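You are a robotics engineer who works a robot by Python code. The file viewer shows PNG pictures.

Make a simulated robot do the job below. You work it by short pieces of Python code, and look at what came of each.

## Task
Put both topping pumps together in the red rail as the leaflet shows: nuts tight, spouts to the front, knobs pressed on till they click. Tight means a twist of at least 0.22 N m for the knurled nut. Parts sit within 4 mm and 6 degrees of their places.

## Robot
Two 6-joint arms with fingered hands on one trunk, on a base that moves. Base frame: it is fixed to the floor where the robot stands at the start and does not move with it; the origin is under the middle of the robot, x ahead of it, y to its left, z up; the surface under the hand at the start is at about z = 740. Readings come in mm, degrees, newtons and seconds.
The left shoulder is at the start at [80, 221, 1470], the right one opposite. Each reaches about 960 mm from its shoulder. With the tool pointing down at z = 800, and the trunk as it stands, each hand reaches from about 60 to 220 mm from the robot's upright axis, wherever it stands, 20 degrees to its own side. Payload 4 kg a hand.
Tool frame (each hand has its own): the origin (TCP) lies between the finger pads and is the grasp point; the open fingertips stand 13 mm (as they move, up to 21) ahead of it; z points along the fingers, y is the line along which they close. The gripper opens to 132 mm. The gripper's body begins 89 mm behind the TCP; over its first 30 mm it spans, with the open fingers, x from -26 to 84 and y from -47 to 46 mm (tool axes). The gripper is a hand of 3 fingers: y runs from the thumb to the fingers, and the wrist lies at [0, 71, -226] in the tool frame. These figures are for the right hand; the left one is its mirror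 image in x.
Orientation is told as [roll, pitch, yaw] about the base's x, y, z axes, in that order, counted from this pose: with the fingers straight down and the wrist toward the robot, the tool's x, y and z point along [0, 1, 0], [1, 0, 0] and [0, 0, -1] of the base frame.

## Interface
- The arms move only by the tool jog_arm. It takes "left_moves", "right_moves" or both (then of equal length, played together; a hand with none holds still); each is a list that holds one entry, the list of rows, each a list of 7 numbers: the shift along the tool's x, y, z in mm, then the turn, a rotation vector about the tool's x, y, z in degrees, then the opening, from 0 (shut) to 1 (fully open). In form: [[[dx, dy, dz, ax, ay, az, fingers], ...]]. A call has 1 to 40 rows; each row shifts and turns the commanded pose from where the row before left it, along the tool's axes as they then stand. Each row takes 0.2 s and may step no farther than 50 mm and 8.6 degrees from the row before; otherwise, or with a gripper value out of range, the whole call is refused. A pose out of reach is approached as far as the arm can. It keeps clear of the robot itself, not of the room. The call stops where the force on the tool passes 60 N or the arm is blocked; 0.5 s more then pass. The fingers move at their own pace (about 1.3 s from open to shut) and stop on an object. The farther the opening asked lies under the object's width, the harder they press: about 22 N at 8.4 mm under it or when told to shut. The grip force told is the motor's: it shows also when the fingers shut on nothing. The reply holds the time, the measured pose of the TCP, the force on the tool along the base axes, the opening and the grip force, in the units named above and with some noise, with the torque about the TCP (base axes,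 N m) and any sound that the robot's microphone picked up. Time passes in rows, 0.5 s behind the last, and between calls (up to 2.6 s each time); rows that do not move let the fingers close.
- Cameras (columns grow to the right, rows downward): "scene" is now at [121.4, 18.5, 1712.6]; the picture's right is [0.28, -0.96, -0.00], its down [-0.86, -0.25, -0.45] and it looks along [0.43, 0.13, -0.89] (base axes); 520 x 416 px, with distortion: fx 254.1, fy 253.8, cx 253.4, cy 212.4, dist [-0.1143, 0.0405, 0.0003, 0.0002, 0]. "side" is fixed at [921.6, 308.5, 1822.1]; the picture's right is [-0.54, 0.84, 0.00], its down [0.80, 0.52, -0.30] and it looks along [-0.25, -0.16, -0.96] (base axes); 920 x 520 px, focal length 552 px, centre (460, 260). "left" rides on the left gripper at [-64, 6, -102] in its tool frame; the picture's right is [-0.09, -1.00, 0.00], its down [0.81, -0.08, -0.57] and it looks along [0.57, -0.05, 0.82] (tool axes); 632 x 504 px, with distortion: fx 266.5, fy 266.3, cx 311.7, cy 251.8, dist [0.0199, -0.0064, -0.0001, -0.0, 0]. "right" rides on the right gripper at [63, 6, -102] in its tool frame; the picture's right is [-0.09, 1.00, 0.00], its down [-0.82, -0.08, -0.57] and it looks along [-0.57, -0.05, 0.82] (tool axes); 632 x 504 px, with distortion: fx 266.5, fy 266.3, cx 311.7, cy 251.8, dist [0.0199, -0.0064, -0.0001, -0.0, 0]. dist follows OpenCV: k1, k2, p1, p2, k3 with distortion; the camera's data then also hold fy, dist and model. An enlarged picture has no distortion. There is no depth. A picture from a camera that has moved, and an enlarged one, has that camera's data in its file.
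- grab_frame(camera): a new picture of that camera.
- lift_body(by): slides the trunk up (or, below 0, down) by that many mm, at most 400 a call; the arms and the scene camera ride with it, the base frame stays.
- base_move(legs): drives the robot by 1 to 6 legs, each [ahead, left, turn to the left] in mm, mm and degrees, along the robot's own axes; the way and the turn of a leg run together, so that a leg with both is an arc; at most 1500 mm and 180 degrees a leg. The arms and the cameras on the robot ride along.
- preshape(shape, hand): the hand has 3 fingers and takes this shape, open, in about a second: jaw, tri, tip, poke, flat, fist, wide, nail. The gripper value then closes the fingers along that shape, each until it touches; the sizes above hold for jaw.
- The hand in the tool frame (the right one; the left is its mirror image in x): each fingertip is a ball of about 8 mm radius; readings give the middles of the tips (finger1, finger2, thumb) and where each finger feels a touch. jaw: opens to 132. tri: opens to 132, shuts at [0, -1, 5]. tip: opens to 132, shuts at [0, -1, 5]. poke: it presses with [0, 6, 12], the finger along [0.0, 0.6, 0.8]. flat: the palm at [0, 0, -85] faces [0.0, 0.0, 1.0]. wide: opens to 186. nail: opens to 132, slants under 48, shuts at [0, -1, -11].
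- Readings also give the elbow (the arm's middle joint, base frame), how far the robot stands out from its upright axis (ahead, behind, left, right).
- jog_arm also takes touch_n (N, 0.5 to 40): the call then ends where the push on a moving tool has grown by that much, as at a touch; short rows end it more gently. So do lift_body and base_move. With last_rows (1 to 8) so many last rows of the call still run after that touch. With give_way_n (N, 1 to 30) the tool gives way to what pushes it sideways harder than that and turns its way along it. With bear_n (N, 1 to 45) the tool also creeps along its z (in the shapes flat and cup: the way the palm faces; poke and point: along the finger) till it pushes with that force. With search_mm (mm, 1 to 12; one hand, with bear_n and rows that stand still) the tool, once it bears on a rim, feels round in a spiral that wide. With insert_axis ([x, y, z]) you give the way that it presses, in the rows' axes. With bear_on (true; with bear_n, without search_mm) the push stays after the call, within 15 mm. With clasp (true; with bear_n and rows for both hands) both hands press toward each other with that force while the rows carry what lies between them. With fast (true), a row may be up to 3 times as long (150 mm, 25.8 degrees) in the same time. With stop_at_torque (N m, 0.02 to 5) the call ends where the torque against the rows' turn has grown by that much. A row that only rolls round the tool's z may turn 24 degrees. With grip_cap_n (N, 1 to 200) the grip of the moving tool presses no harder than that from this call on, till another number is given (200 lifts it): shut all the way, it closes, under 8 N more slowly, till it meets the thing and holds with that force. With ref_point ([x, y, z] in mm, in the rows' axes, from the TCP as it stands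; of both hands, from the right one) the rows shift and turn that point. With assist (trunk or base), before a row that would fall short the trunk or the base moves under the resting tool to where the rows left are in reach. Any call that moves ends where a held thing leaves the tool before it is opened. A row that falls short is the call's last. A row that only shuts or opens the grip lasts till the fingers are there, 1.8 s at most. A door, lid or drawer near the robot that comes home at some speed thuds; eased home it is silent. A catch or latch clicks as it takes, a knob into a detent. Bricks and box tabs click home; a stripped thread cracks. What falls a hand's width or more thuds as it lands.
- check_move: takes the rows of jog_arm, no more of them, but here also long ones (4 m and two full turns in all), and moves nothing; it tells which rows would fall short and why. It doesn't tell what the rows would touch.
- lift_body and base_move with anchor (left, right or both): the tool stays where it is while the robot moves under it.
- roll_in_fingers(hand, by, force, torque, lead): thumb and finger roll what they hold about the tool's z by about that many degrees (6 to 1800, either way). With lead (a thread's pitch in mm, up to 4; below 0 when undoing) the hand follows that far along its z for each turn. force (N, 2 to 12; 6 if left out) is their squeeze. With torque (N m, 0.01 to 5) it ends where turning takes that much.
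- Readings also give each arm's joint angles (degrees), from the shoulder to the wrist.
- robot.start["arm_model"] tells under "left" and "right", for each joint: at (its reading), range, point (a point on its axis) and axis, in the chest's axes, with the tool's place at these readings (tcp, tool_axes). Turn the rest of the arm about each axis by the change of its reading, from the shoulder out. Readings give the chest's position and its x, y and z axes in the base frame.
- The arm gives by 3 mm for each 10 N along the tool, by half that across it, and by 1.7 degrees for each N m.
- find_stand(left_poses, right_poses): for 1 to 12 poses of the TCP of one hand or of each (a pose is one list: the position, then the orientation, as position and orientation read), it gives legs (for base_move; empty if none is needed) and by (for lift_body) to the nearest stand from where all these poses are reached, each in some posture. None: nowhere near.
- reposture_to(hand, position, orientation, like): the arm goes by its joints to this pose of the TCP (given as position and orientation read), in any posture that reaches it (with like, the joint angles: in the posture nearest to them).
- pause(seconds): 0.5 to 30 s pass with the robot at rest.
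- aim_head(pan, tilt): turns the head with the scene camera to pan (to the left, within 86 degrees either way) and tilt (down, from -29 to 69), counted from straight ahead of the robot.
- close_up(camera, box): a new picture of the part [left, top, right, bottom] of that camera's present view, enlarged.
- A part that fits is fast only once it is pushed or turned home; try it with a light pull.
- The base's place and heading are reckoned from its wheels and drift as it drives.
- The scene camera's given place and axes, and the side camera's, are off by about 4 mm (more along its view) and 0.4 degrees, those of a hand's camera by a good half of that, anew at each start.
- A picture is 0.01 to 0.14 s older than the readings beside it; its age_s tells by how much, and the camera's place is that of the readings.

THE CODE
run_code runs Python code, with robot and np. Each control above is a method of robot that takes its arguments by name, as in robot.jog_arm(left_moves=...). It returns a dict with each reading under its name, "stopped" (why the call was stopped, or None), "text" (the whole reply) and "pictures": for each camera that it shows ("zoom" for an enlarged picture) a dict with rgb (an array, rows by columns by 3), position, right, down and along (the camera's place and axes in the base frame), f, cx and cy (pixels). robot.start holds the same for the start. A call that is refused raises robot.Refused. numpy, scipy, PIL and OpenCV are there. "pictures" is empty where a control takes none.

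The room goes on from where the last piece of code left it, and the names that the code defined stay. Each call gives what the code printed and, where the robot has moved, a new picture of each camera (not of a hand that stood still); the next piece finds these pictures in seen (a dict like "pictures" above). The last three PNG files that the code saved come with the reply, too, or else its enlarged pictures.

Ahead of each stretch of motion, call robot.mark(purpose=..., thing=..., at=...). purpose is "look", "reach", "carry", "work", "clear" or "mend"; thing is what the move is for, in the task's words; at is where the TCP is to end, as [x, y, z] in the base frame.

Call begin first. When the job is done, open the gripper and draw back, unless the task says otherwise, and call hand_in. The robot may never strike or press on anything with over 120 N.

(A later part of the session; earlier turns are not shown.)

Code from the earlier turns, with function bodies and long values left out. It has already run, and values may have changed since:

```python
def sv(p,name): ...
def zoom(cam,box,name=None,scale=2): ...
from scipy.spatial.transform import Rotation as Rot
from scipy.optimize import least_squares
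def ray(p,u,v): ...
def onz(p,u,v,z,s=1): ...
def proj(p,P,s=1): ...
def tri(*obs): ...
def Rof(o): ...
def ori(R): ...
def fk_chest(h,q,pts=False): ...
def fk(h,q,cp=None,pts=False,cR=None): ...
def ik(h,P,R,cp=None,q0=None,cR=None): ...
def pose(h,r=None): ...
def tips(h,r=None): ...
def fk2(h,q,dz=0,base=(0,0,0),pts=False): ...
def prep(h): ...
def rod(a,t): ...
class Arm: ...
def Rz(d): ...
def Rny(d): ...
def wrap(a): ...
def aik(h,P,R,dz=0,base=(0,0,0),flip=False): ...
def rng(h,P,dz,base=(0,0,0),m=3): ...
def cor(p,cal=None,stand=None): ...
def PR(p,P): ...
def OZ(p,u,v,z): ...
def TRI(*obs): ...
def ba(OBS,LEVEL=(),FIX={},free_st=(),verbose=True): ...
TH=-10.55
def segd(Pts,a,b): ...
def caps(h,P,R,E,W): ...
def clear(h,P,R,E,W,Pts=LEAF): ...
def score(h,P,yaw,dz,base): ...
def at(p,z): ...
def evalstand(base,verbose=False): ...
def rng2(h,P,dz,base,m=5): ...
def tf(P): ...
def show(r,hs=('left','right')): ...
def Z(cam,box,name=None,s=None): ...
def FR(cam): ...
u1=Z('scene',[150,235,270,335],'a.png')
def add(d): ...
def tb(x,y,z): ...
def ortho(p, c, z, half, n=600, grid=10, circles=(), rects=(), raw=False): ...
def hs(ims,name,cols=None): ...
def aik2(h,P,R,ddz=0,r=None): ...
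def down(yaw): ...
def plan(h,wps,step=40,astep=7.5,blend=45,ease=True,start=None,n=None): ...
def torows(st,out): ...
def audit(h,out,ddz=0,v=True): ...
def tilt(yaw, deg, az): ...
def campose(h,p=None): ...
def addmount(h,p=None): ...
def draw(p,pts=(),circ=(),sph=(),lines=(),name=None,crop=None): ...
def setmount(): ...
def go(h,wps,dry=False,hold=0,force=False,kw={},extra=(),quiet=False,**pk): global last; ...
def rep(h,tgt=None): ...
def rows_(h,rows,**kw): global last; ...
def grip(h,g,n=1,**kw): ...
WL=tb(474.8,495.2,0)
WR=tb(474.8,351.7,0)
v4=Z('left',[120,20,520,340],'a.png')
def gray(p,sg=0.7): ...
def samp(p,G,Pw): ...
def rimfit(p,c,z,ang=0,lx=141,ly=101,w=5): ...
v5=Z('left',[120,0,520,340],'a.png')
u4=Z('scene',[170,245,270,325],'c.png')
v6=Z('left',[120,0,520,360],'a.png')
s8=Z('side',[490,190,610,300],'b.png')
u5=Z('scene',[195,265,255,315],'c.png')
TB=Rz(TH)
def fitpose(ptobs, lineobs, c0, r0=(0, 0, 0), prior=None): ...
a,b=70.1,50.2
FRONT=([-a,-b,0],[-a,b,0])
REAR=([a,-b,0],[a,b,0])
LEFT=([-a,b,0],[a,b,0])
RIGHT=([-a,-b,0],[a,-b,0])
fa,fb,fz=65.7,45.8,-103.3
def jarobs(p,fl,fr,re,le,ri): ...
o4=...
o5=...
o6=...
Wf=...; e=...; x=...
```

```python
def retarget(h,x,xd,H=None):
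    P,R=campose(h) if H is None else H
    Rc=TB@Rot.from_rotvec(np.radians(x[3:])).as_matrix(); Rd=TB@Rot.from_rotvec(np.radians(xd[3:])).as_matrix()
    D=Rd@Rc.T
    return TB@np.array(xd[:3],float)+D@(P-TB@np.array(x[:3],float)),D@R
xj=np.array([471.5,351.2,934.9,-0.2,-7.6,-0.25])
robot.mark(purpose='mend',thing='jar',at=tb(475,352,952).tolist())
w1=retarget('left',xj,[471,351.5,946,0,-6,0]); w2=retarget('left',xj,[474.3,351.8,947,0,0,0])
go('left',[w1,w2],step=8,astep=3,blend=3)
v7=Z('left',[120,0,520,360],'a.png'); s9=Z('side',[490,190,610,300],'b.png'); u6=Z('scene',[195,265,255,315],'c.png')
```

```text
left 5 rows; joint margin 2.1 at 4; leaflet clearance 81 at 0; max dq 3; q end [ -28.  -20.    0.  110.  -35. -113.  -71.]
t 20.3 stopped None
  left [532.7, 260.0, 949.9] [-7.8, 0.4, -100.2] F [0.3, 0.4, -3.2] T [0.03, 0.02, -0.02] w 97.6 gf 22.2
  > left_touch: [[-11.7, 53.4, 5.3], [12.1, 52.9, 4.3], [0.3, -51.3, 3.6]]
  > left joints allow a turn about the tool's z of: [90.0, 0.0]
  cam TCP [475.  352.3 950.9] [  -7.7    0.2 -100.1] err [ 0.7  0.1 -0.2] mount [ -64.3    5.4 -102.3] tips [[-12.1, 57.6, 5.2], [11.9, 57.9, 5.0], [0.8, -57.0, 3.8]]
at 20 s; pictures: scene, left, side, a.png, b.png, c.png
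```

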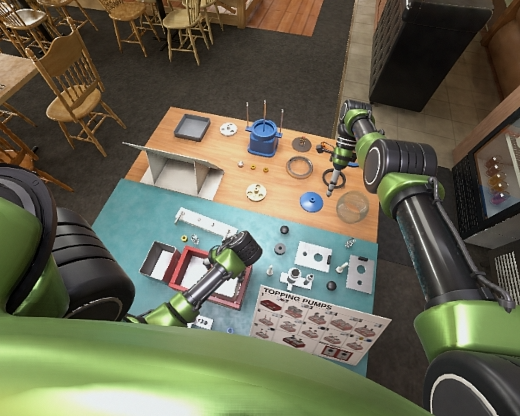

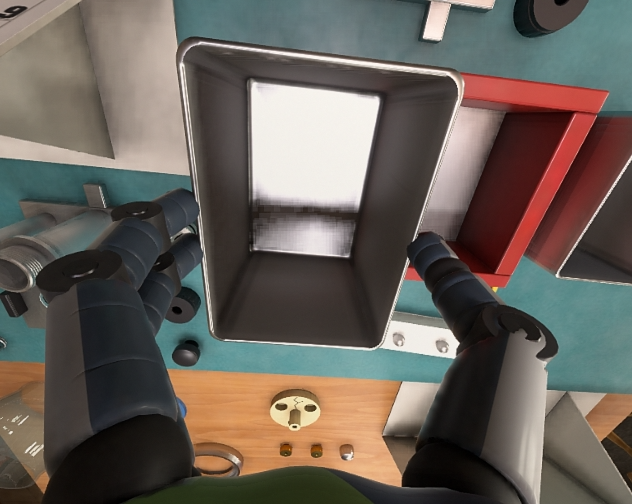

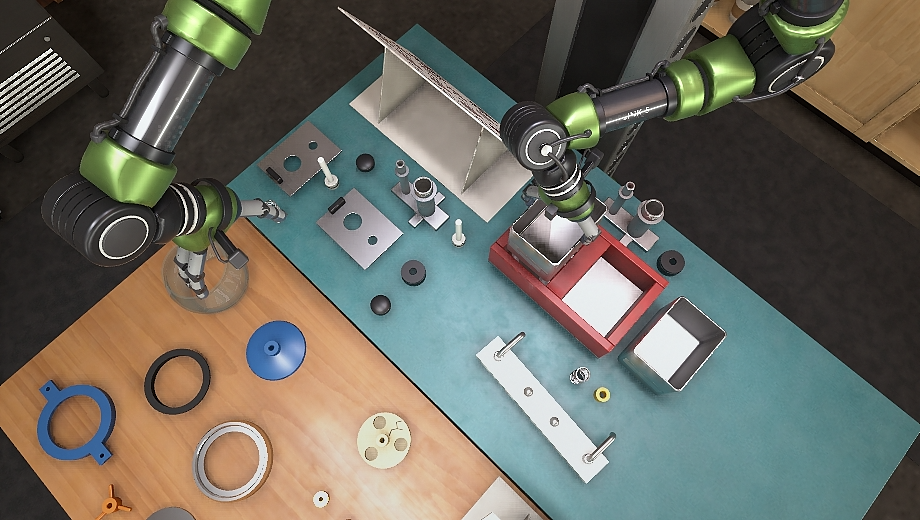

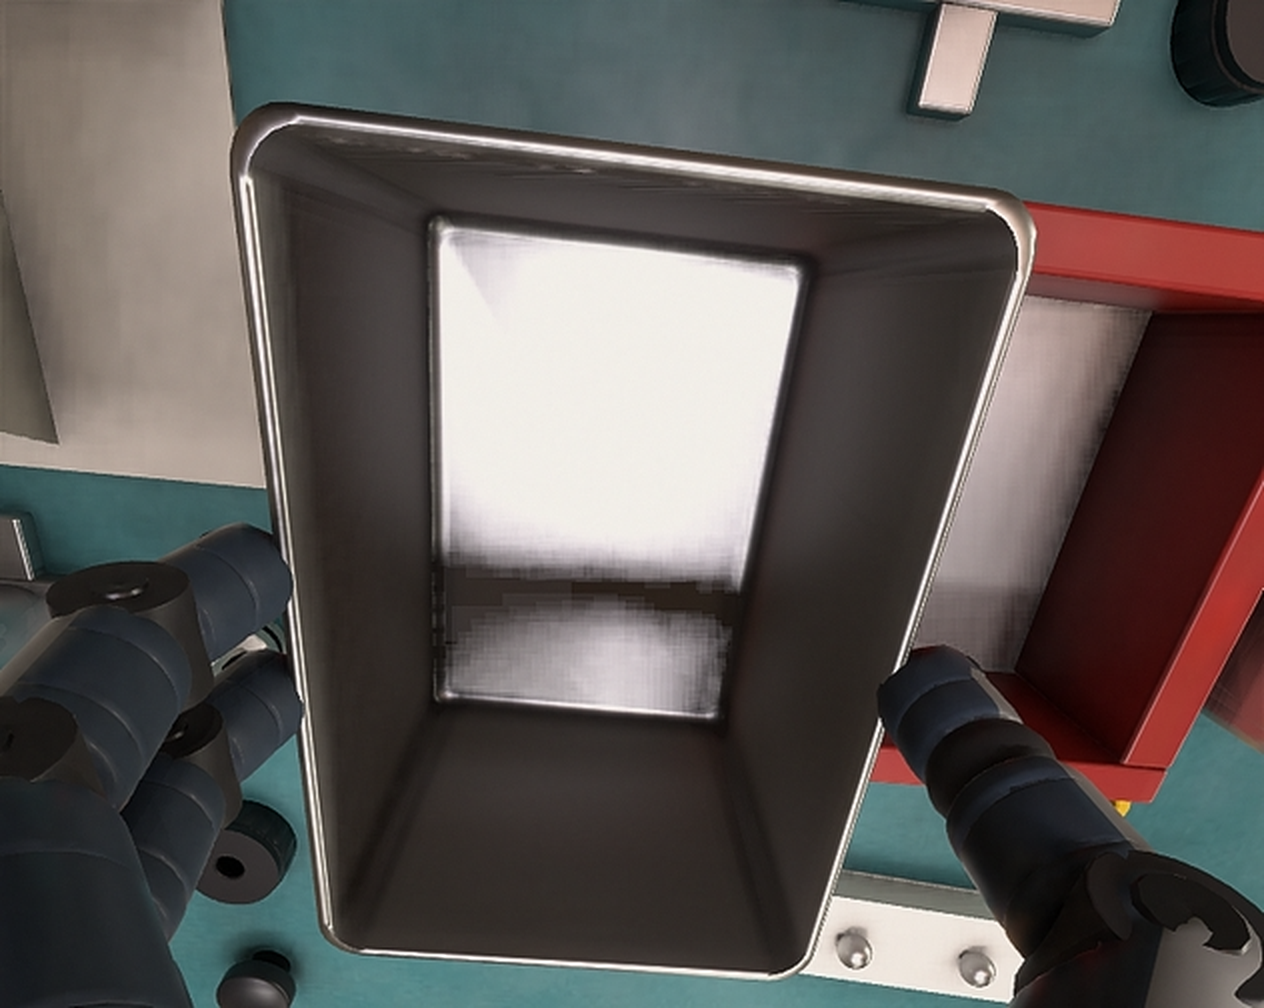

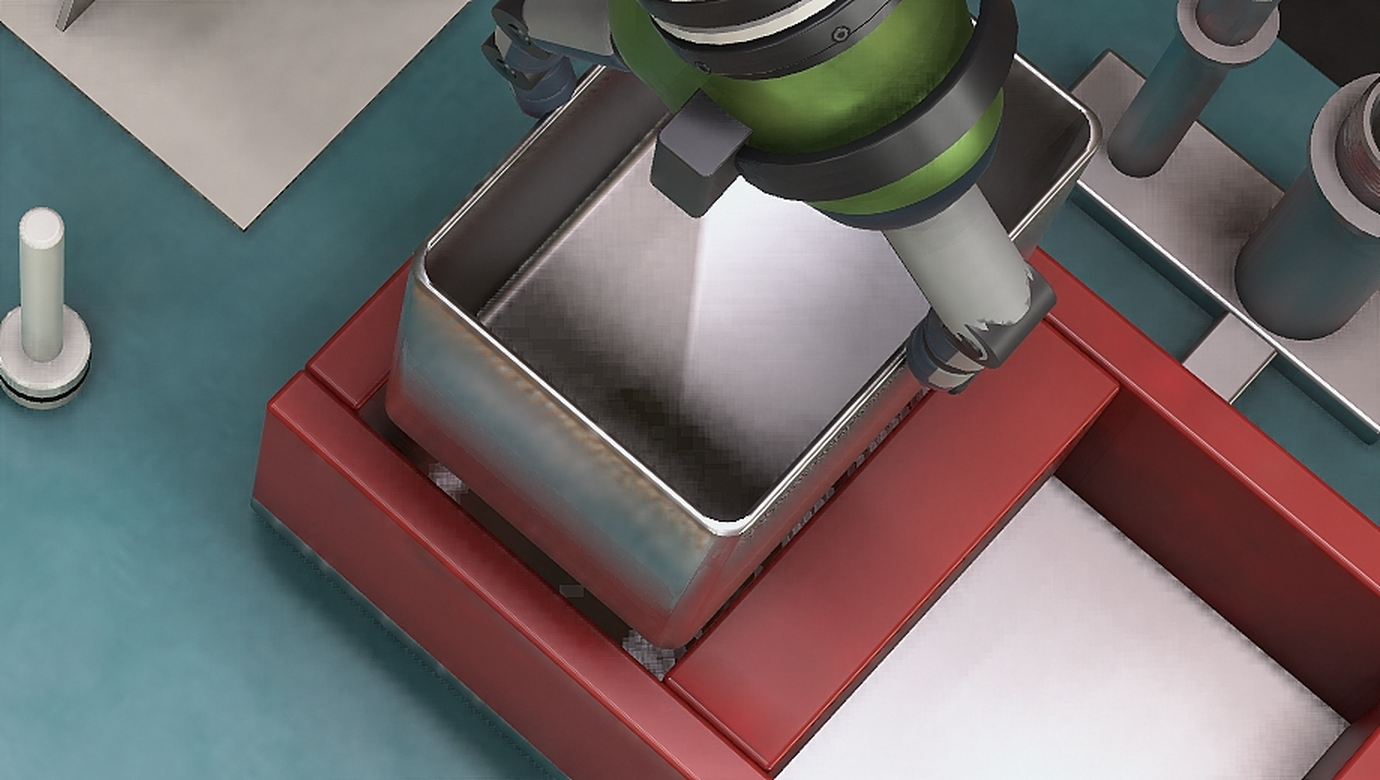

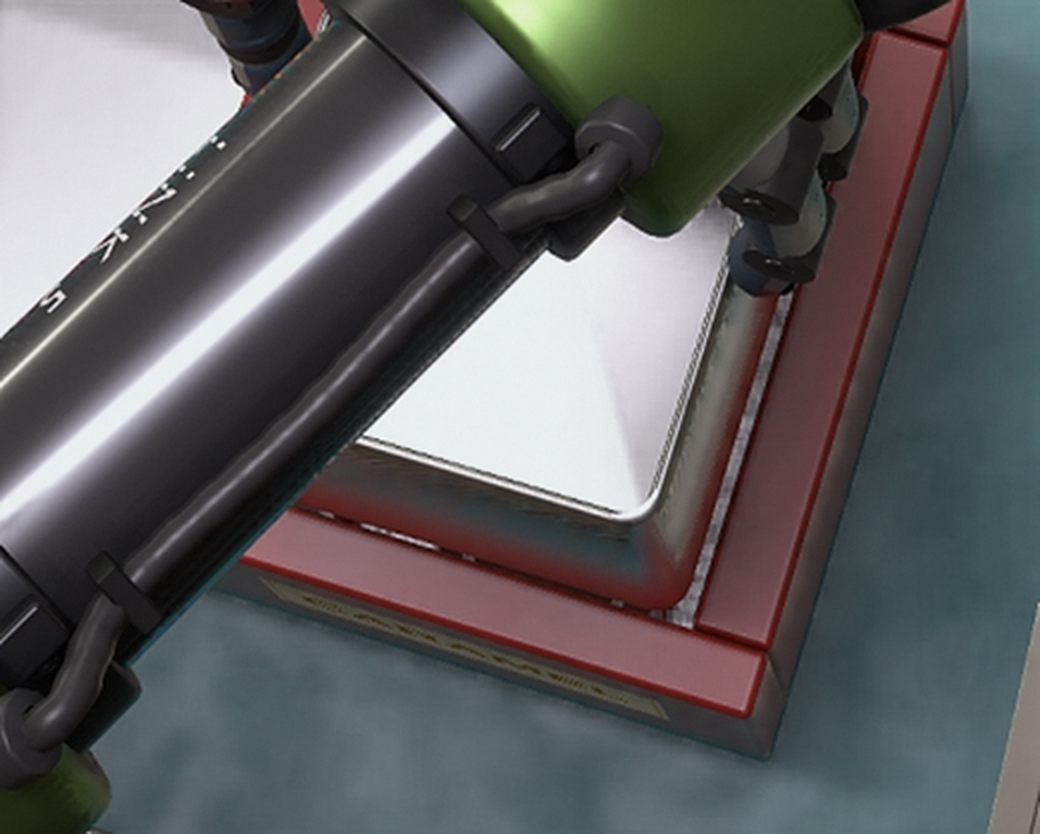

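```python
o7=jarobs(v7,[(439,226),(803,268),(719,718),(438,700)],[(330,121),(950,200)],[(380,951),(740,972)],[(1004,320),(827,900)],[(251,240),(322,900)])
x,e,Wf=fitpose(o7[0],o7[1]+[(s9,*REAR,460,315),(s9,*REAR,690,512),(s9,*LEFT,775,497),(s9,*LEFT,1060,188),(s9,*FRONT,1040,73),(u6,*FRONT,400,456),(u6,*FRONT,600,516),(u6,*RIGHT,722,280),(u6,*RIGHT,668,465)],(475,351,947)); print(x,e)
foot=[[-71,-51,-106],[-71,51,-106],[71,51,-106],[71,-51,-106]]
print(Wf(foot))
hs([ortho(s9,(475,352),841,90,grid=20,rects=[(474.8,351.7,141,101,0)]),ortho(u6,(475,352),841,90,grid=20,rects=[(474.8,351.7,141,101,0)])],'a.png',2)
```

```text
[474.9 352.1 946.8   0.1   1.4   0.3] 0.47155520182886923
[[401.6 300.8 842.5]
 [401.  402.8 842.7]
 [543.  403.7 839.2]
 [543.6 301.7 839. ]]
at 20 s; pictures: a.png
```

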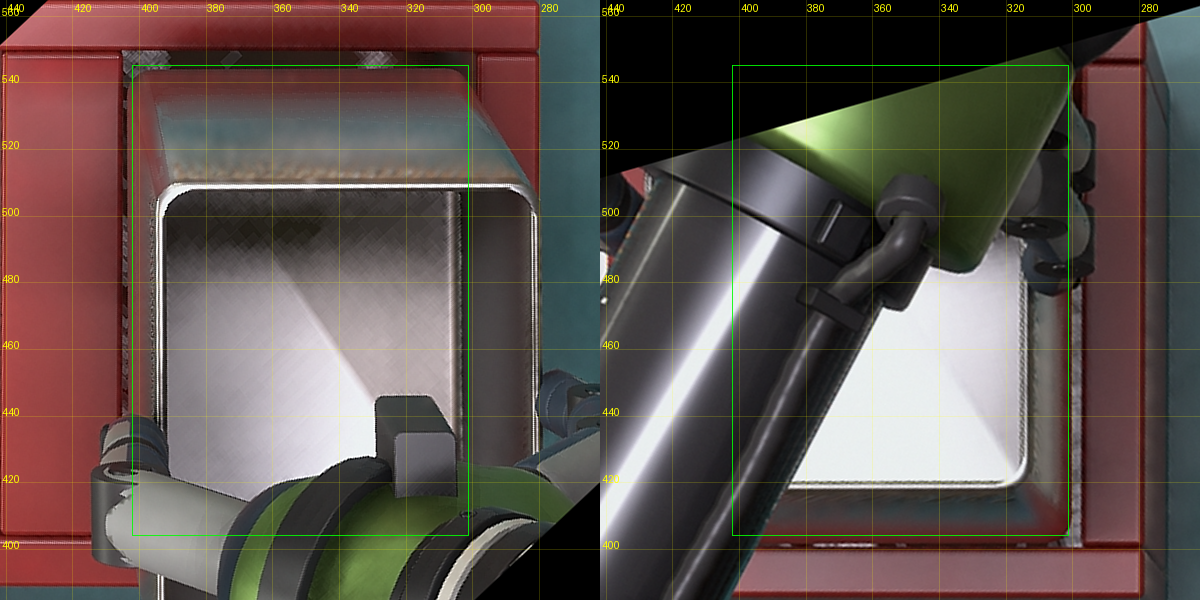

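```python
robot.mark(purpose='carry',thing='jar',at=at(WR,858).tolist())
w1=retarget('left',x,[474.4,351.6,946.5,0,0.2,0]); w2=retarget('left',x,[474.4,351.6,848,0,0.2,0])
st,out=plan('left',[w2],start=w1,step=12); P,R=campose('left')
rows=torows((P,R),[(w1[0],w1[1],0.6),(w1[0],w1[1],0.6)]+out); audit('left',out)
rows_('left',rows,touch_n=6)
```

```text
left 10 rows; joint margin 3.6 at 0; leaflet clearance 42 at 9; max dq 2; q end [-28. -16.   0.  90. -32. -99. -62.]
t 25.0 stopped stopped in row 11 (left hand): the force on the tool changed by as much as was asked; the commanded pose now lies on the row's line, as far along as the tool got
  left [531.0, 257.8, 867.9] [-6.5, 0.0, -100.6] F [-0.2, -0.8, -3.3] T [-0.04, 0.03, -0.01] w 97.0 gf 22.1
  > left_touch: [[-12.3, 52.6, 4.4], [11.7, 52.8, 4.9], [-0.3, -50.6, 3.4]]
  > left joints allow a turn about the tool's z of: [90.0, -30.0]
  > stopped in row 11 (left hand): the force on the tool changed by as much as was asked; the commanded pose now lies on the row's line, as far along as the tool got
  cam TCP [475.1 351.3 867.7] [  -6.7   -0.  -100.5]  mount [ -62.3    4.2 -101.5] tips [[-12.1, 57.6, 5.2], [11.9, 57.9, 5.0], [0.8, -57.0, 3.8]]
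at 25 s; pictures: scene, left, side
```

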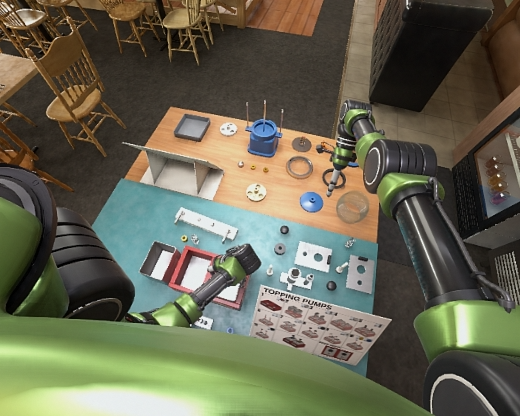

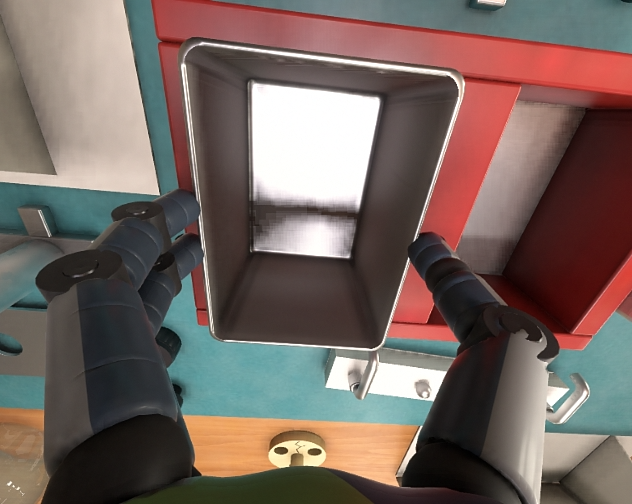

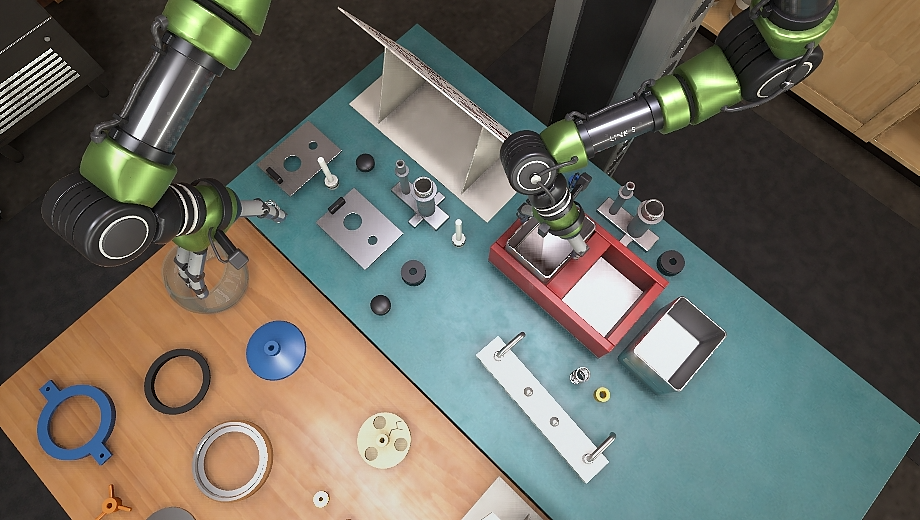

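```python
c=TRI((v5,1061,652),(v6,1048,630),(v7,1015,669),(u1,367,131),(u4,250,110)); print('floor corner',tf(c[0]),c[1])
v8=Z('left',[120,0,520,360],'a.png'); s10=Z('side',[490,190,610,300],'b.png')
for z in (858,862,866): print(z,rimfit(s10,(474.5,351.5),z,0))
```

```text
floor corner [546.1 548.  758.9] [1.2, 2.0, 2.4, 1.7, 0.8]
858 (array([471.8, 349.6]), np.float64(-0.48), np.float64(141.7), np.float64(101.0), 47)
862 (array([473.4, 350.3]), np.float64(-0.41), np.float64(141.1), np.float64(100.0), 47)
866 (array([475. , 350.6]), np.float64(-0.36), np.float64(140.4), np.float64(100.1), 43)
at 25 s; pictures: a.png, b.png
```

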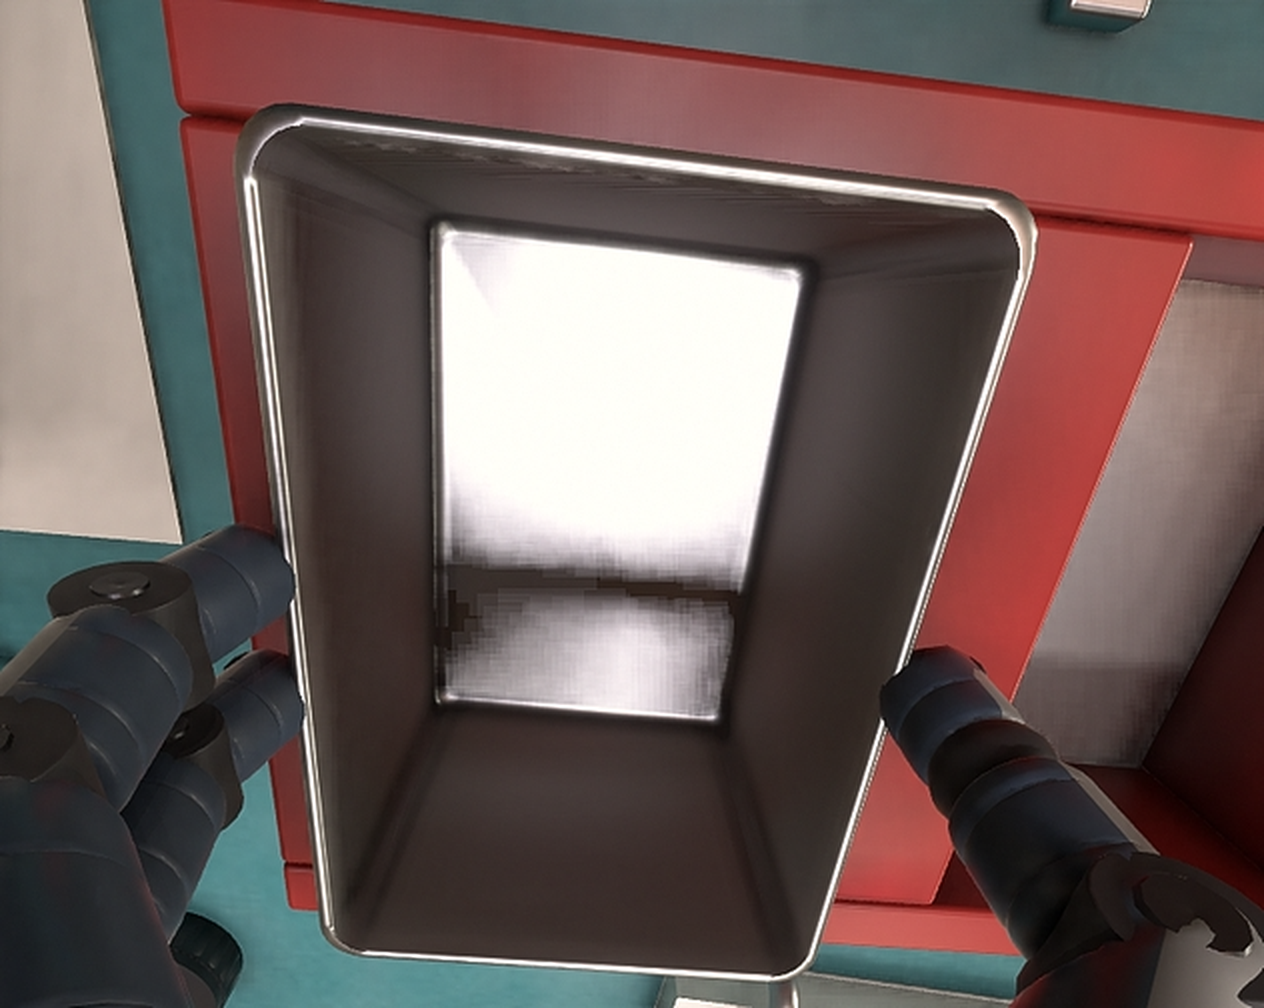

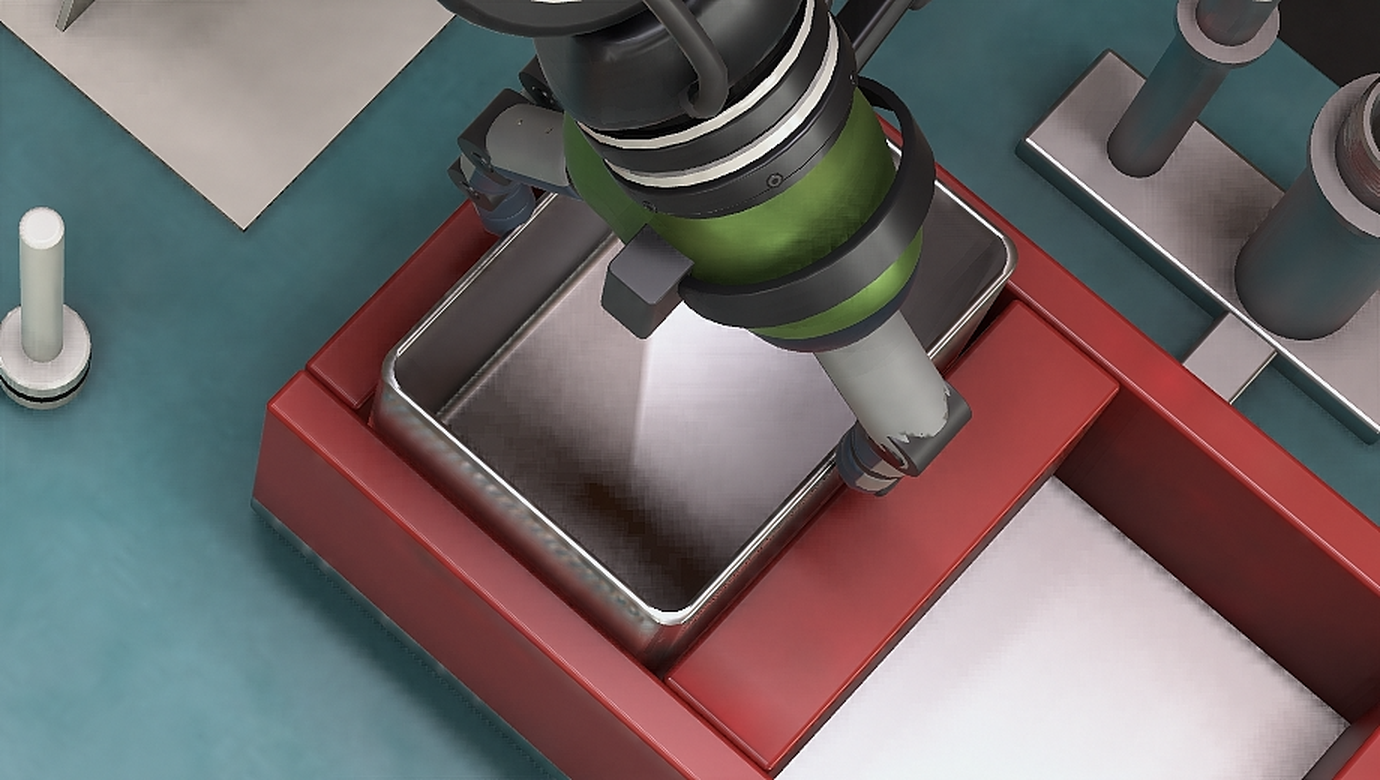

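```python
P,R=campose('left')
go('left',[(P-[0,0,2.2],None,0.6)],extra=[[0,0,0,0,0,0,0.88]])
jL=tb(469,645.5,0)
robot.mark(purpose='reach',thing='second jar',at=at(jL,841).tolist())
P,R=campose('left')
go('left',[(at(P,915),None,0.88),(at(jL,915),down(TH-90-1.1),0.88),(at(jL,872),None,0.88)],blend=30)
v9=Z('left',[120,0,520,360],'a.png'); s11=Z('side',[490,190,610,300],'b.png')
print('jar R',rimfit(s11,(474.5,351.5),863,0)); print('jar L',rimfit(v9,(469,645.5),850.5,-1.1))
```

```text
left 1 rows; joint margin 14.6 at 0; leaflet clearance 53 at 0; max dq 1; q end [ -28.  -17.    0.   93.  -32. -100.  -63.]
t 26.4 stopped None
  left [531.0, 256.8, 864.8] [-6.5, 0.1, -100.6] F [-0.6, 0.1, 0.4] T [-0.03, -0.01, 0.0] w 117.7 gf 0.1
  > left joints allow a turn about the tool's z of: [90.0, -30.0]
  cam TCP [474.9 349.7 867. ] [  -6.5   -0.  -100.7] err [-0.1 -1.6  1.5] mount [ -63.1    4.6 -103.7] tips [[-12.4, 65.3, 5.7], [12.1, 66.6, 4.3], [-0.2, -67.8, 4.0]]
left 11 rows; joint margin 10.6 at 1; leaflet clearance 65 at 0; max dq 11; q end [  43.  -16.    0.   94.  -35.  -53. -119.]
t 29.0 stopped None
  left [579.7, 549.7, 871.4] [0.0, 0.4, -101.4] F [-0.9, 0.1, 0.0] T [-0.04, -0.04, 0.02] w 118.1 gf 0.0
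  > left joints allow a turn about the tool's z of: [30.0, -120.0]
  cam TCP [469.1 647.  872.6] [   0.2    0.3 -101.5] err [0.1 1.5 0.6] mount [ -63.3    4.1 -102.5] tips [[-12.4, 65.3, 5.7], [12.1, 66.6, 4.3], [0.5, -67.3, 5.3]]
jar R (array([473.7, 350.1]), np.float64(-0.24), np.float64(140.6), np.float64(100.6), 60)
jar L (array([469.3, 647. ]), np.float64(-0.98), np.float64(140.3), np.float64(100.5), 60)
at 29 s; pictures: scene, left, side, a.png, b.png
```

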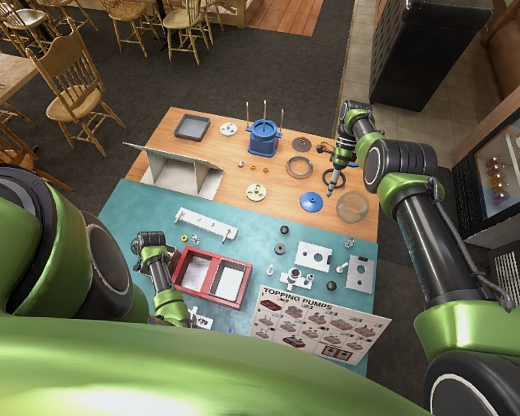

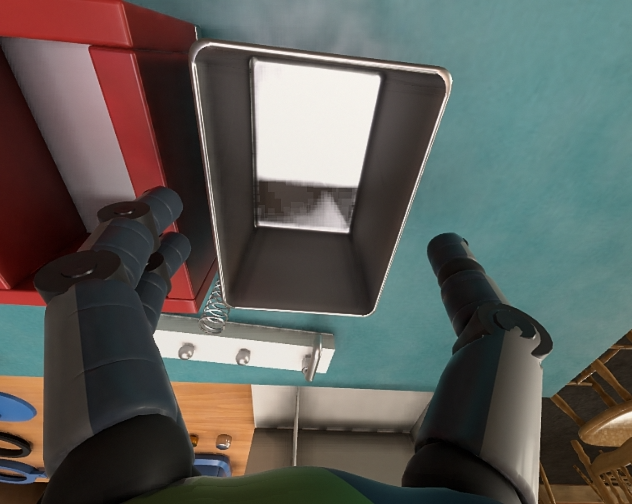

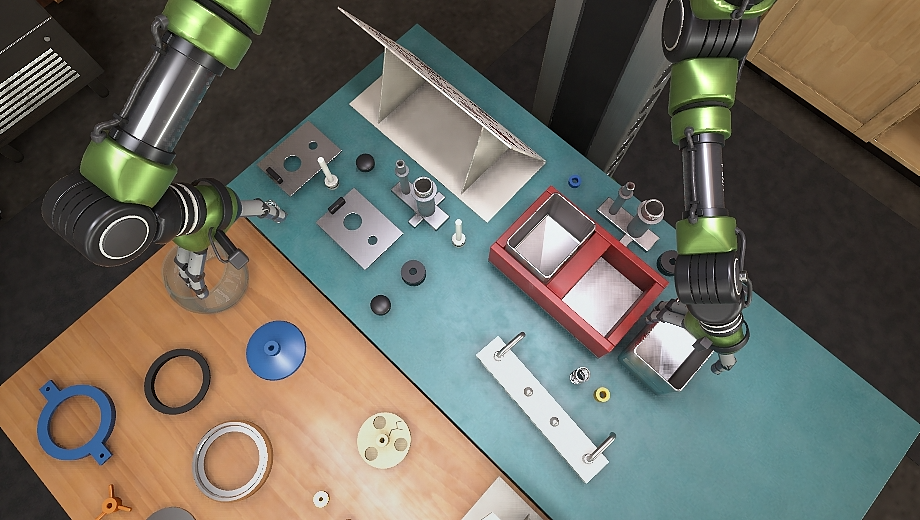

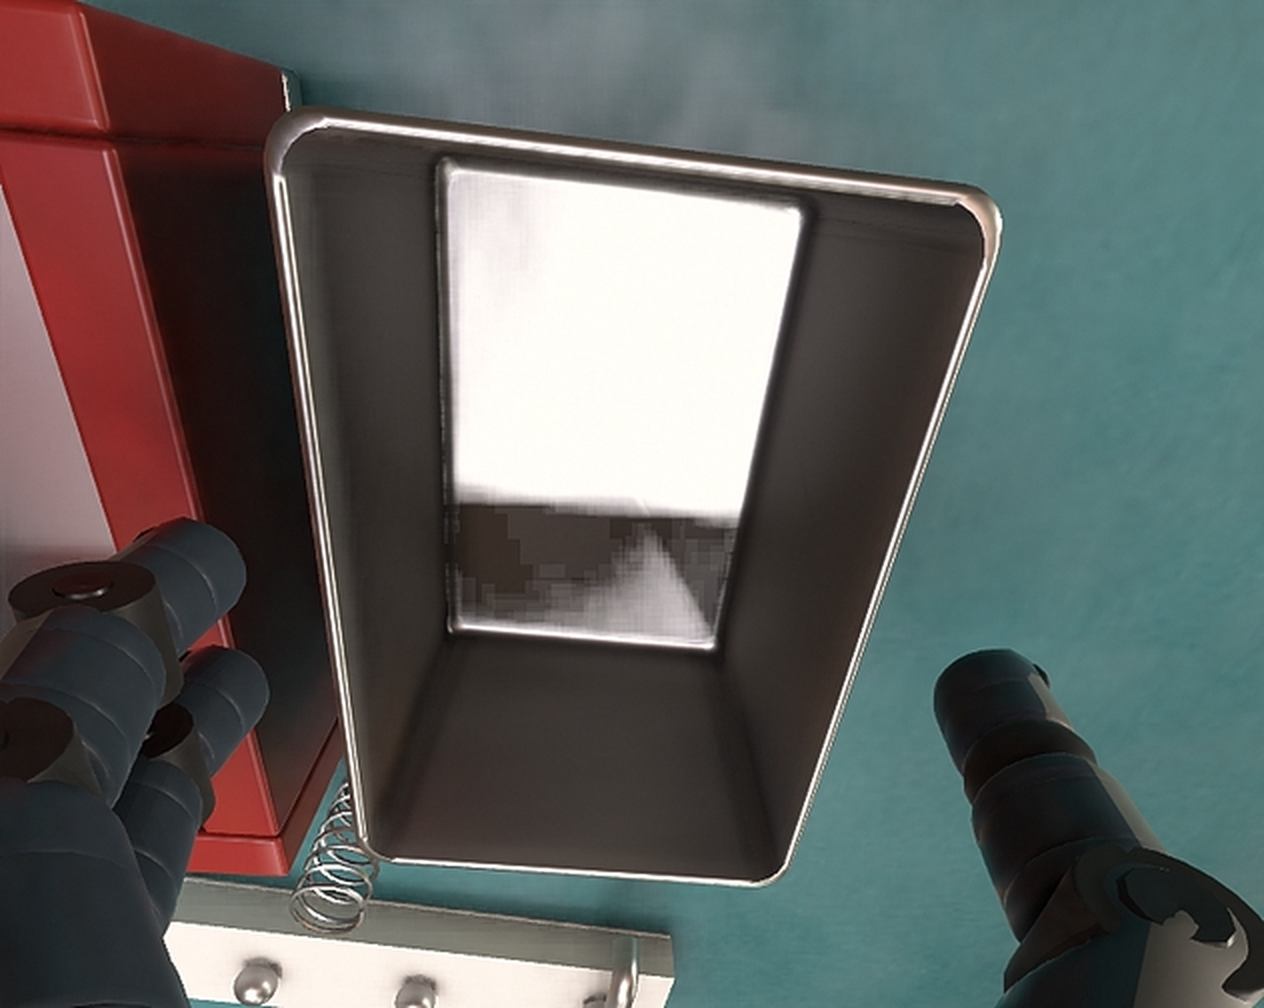

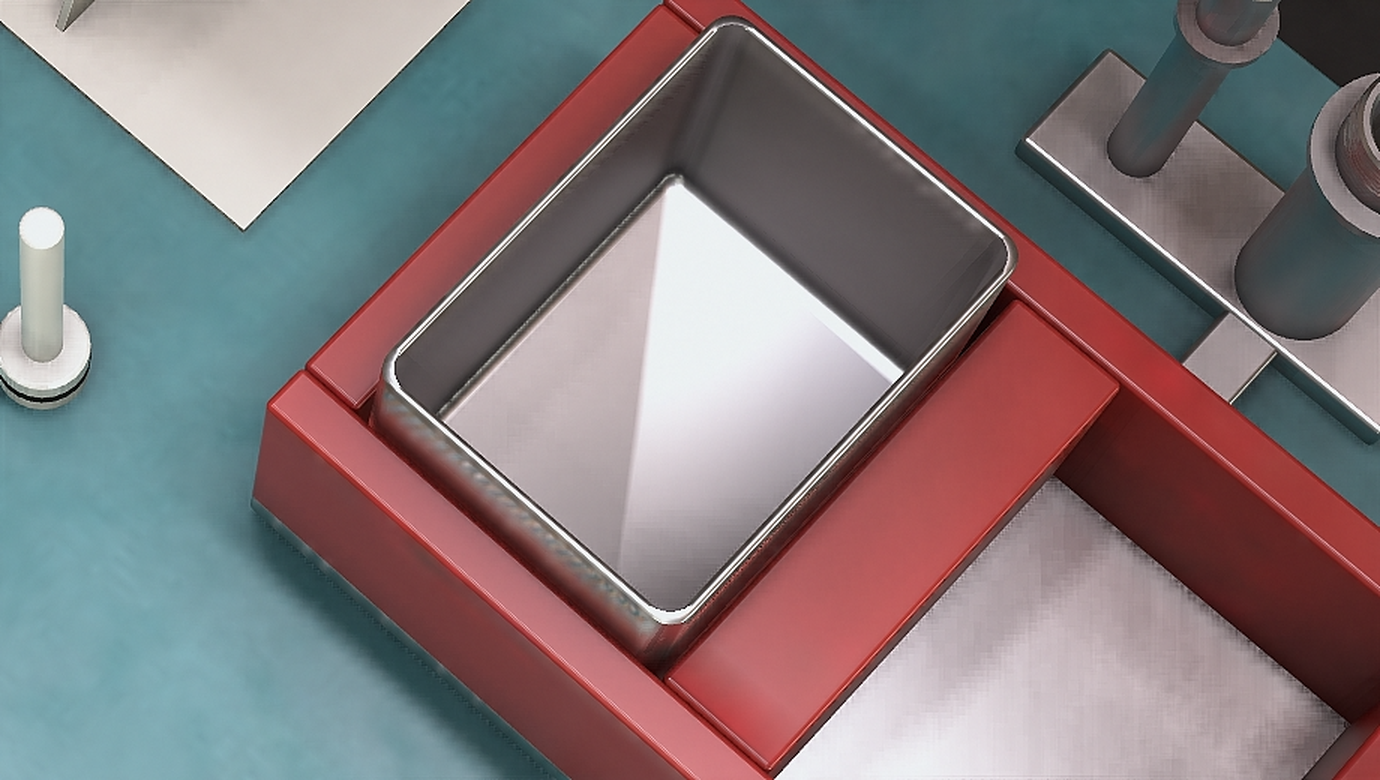

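```python
go('left',[(tb(469.3,647.3,841),down(TH-90-1.0),0.88)],step=14,extra=[[0,0,0,0,0,0,0.6]])
v10=Z('left',[100,0,540,380]); P,R=campose('left')
def rimz(p,c,z,ang):
    for i in range(3):
        cc,an,lx,ly,n=rimfit(p,c,z,ang,140.2,100.4,w=7); o=tf(cor(p)['position']); k=(140.2+100.4)/(lx+ly)
        c=o[:2]+(cc-o[:2])*k; z=o[2]+(z-o[2])*k; ang=an
    return c,round(z,1),an,lx,ly,n
print(rimz(v10,(469.3,647),850.5,-1))
robot.mark(purpose='carry',thing='second jar',at=at(WL,854).tolist())
rows_('left',[[0,0,-4,0,0,0,0.6],[0,0,-8,0,0,0,0.6],[0,0,-8,0,0,0,0.6]])
v11=Z('left',[100,0,540,380],'a.png'); print(rimz(v11,(469.3,647),868,-1))
```

```text
left 4 rows; joint margin 49.1 at 3; leaflet clearance 248 at 3; max dq 3; q end [  44.  -14.    0.   87.  -38.  -48. -115.]
t 31.6 stopped None
  left [578.9, 551.7, 839.4] [0.1, 0.0, -101.5] F [-0.4, 0.9, -0.7] T [-0.04, 0.02, -0.01] w 99.2 gf 21.6
  > left_touch: [[-12.4, 52.0, 4.8], [12.5, 52.3, 5.1], [0.2, -51.6, 3.8]]
  > left joints allow a turn about the tool's z of: [30.0, -320.0]
  cam TCP [468.1 647.  840.9] [  -0.    -0.1 -101.5] err [-1.2 -0.3 -0.1] mount [ -62.6    6.1 -103.1] tips [[-12.7, 56.8, 4.7], [12.3, 56.7, 5.2], [-0.1, -57.9, 4.6]]
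(array([467.9, 647.6]), np.float64(851.0), np.float64(-0.98), np.float64(140.3), np.float64(100.4), 60)
t 32.7 stopped None
  left [578.5, 551.7, 859.7] [0.1, 0.1, -101.5] F [-0.3, -0.6, -3.4] T [-0.03, -0.03, 0.0] w 99.2 gf 22.6
  > left_touch: [[-12.3, 52.1, 4.8], [12.3, 52.3, 4.4], [-0.3, -52.2, 2.5]]
  > left joints allow a turn about the tool's z of: [30.0, -130.0]
  cam TCP [467.8 647.6 862.4] [   0.1    0.  -101.5]  mount [ -62.8    5.4 -104.2] tips [[-12.7, 56.8, 4.7], [12.3, 56.7, 5.2], [-0.1, -57.9, 4.6]]
(array([467.6, 648.2]), np.float64(872.6), np.float64(-1.0), np.float64(140.5), np.float64(100.1), 60)
at 33 s; pictures: scene, left, side, a.png
```

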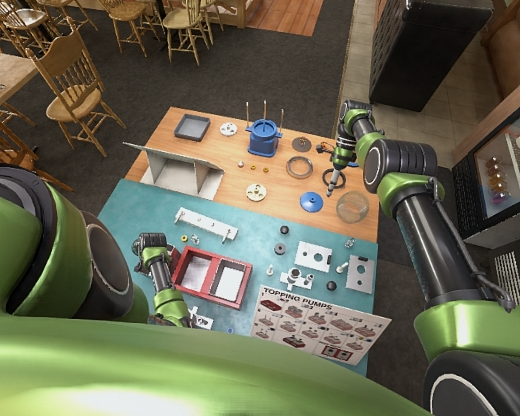

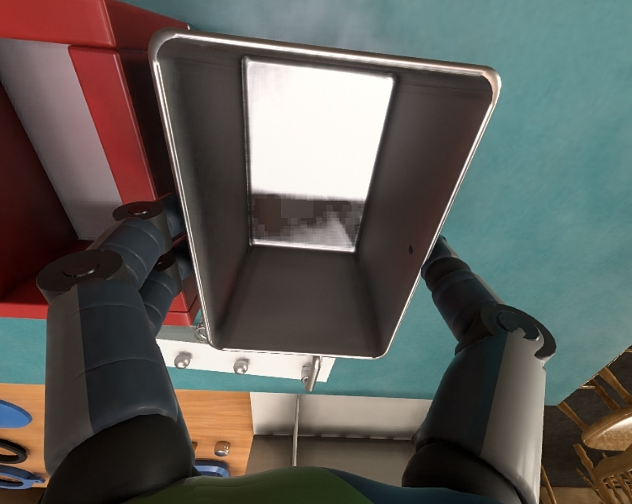

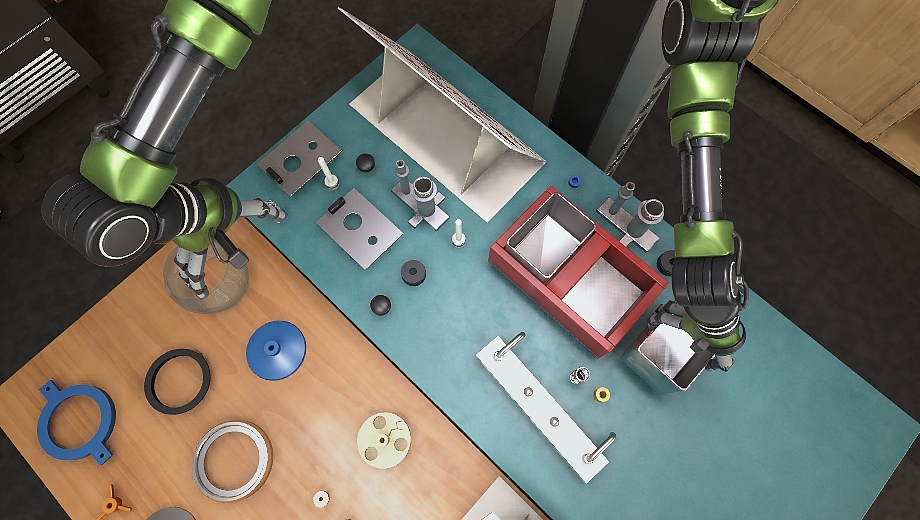

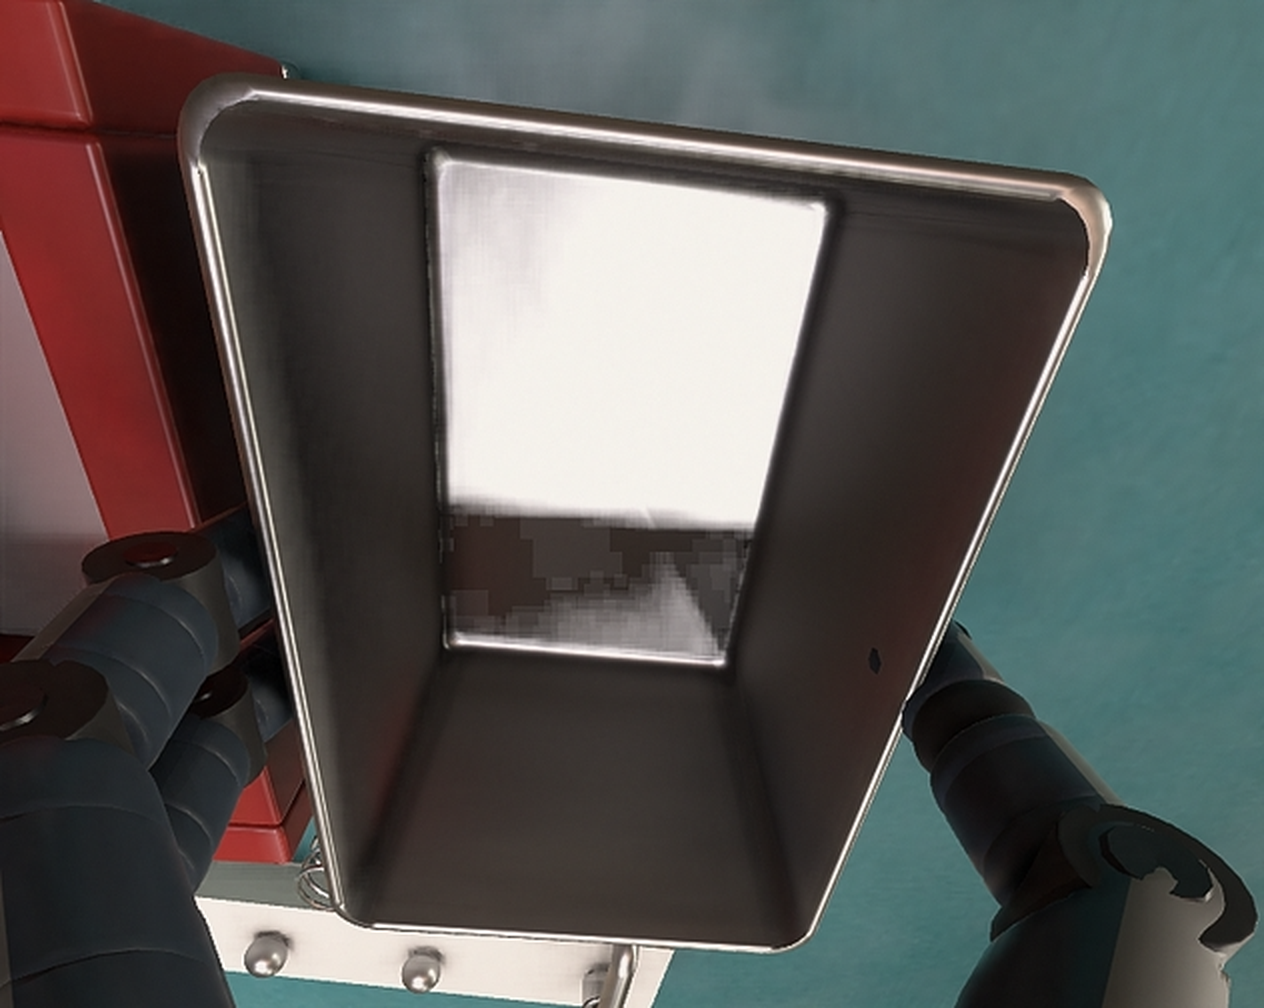

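```python
setmount()
o,d=ray(cor(v11),875/2,660/2); o=tf(o); d=tf(d); S=o+d*(648.2+49-o[1])/d[1]; P,R=campose('left'); print('thumb spot in tool',R.T@(tb(*S)-P))
go('left',[(tb(469,640,952),None),(tb(474,500,952),down(TH-90)),(tb(474.2,496,939),None)],blend=25,step=35)
v12=Z('left',[100,0,540,380],'a.png'); s12=Z('side',[540,225,700,365],'b.png'); u7=Z('scene',[160,235,240,315],'c.png')
print(rimz(v12,(474,496),949,0))
```

```text
thumb spot in tool [  0.2 -49.3   2.5]
left 9 rows; joint margin 31.4 at 6; leaflet clearance 198 at 8; max dq 8; q end [  8. -28.   0. 114. -40. -81. -93.]
t 34.6 stopped None
  left [566.3, 470.3, 948.2] [-0.1, 0.0, -101.1] F [0.5, 0.6, -3.6] T [-0.01, -0.01, 0.0] w 99.2 gf 22.3
  > left_touch: [[-11.7, 51.4, 4.9], [13.0, 52.0, 4.7], [0.6, -52.5, 2.9]]
  > left hand out of reach, approached as far as the arm can: row 6 (row 6: the arm would meet the robot's body; short by 15.0 mm and 0.0 degrees)
  > left joints allow a turn about the tool's z of: [0.0, -60.0]
  cam TCP [469.  565.6 948.6] [  -0.1    0.1 -101. ] err [-5.2 69.6  9.6] mount [ -65.     5.9 -102.5] tips [[-12.7, 56.8, 4.7], [12.3, 56.7, 5.2], [-0.1, -57.9, 4.6]]
(array([470.2, 495. ]), np.float64(958.0), np.float64(2.35), np.float64(143.0), np.float64(100.4), 13)
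at 35 s; pictures: scene, left, side, a.png, b.png, c.png
```

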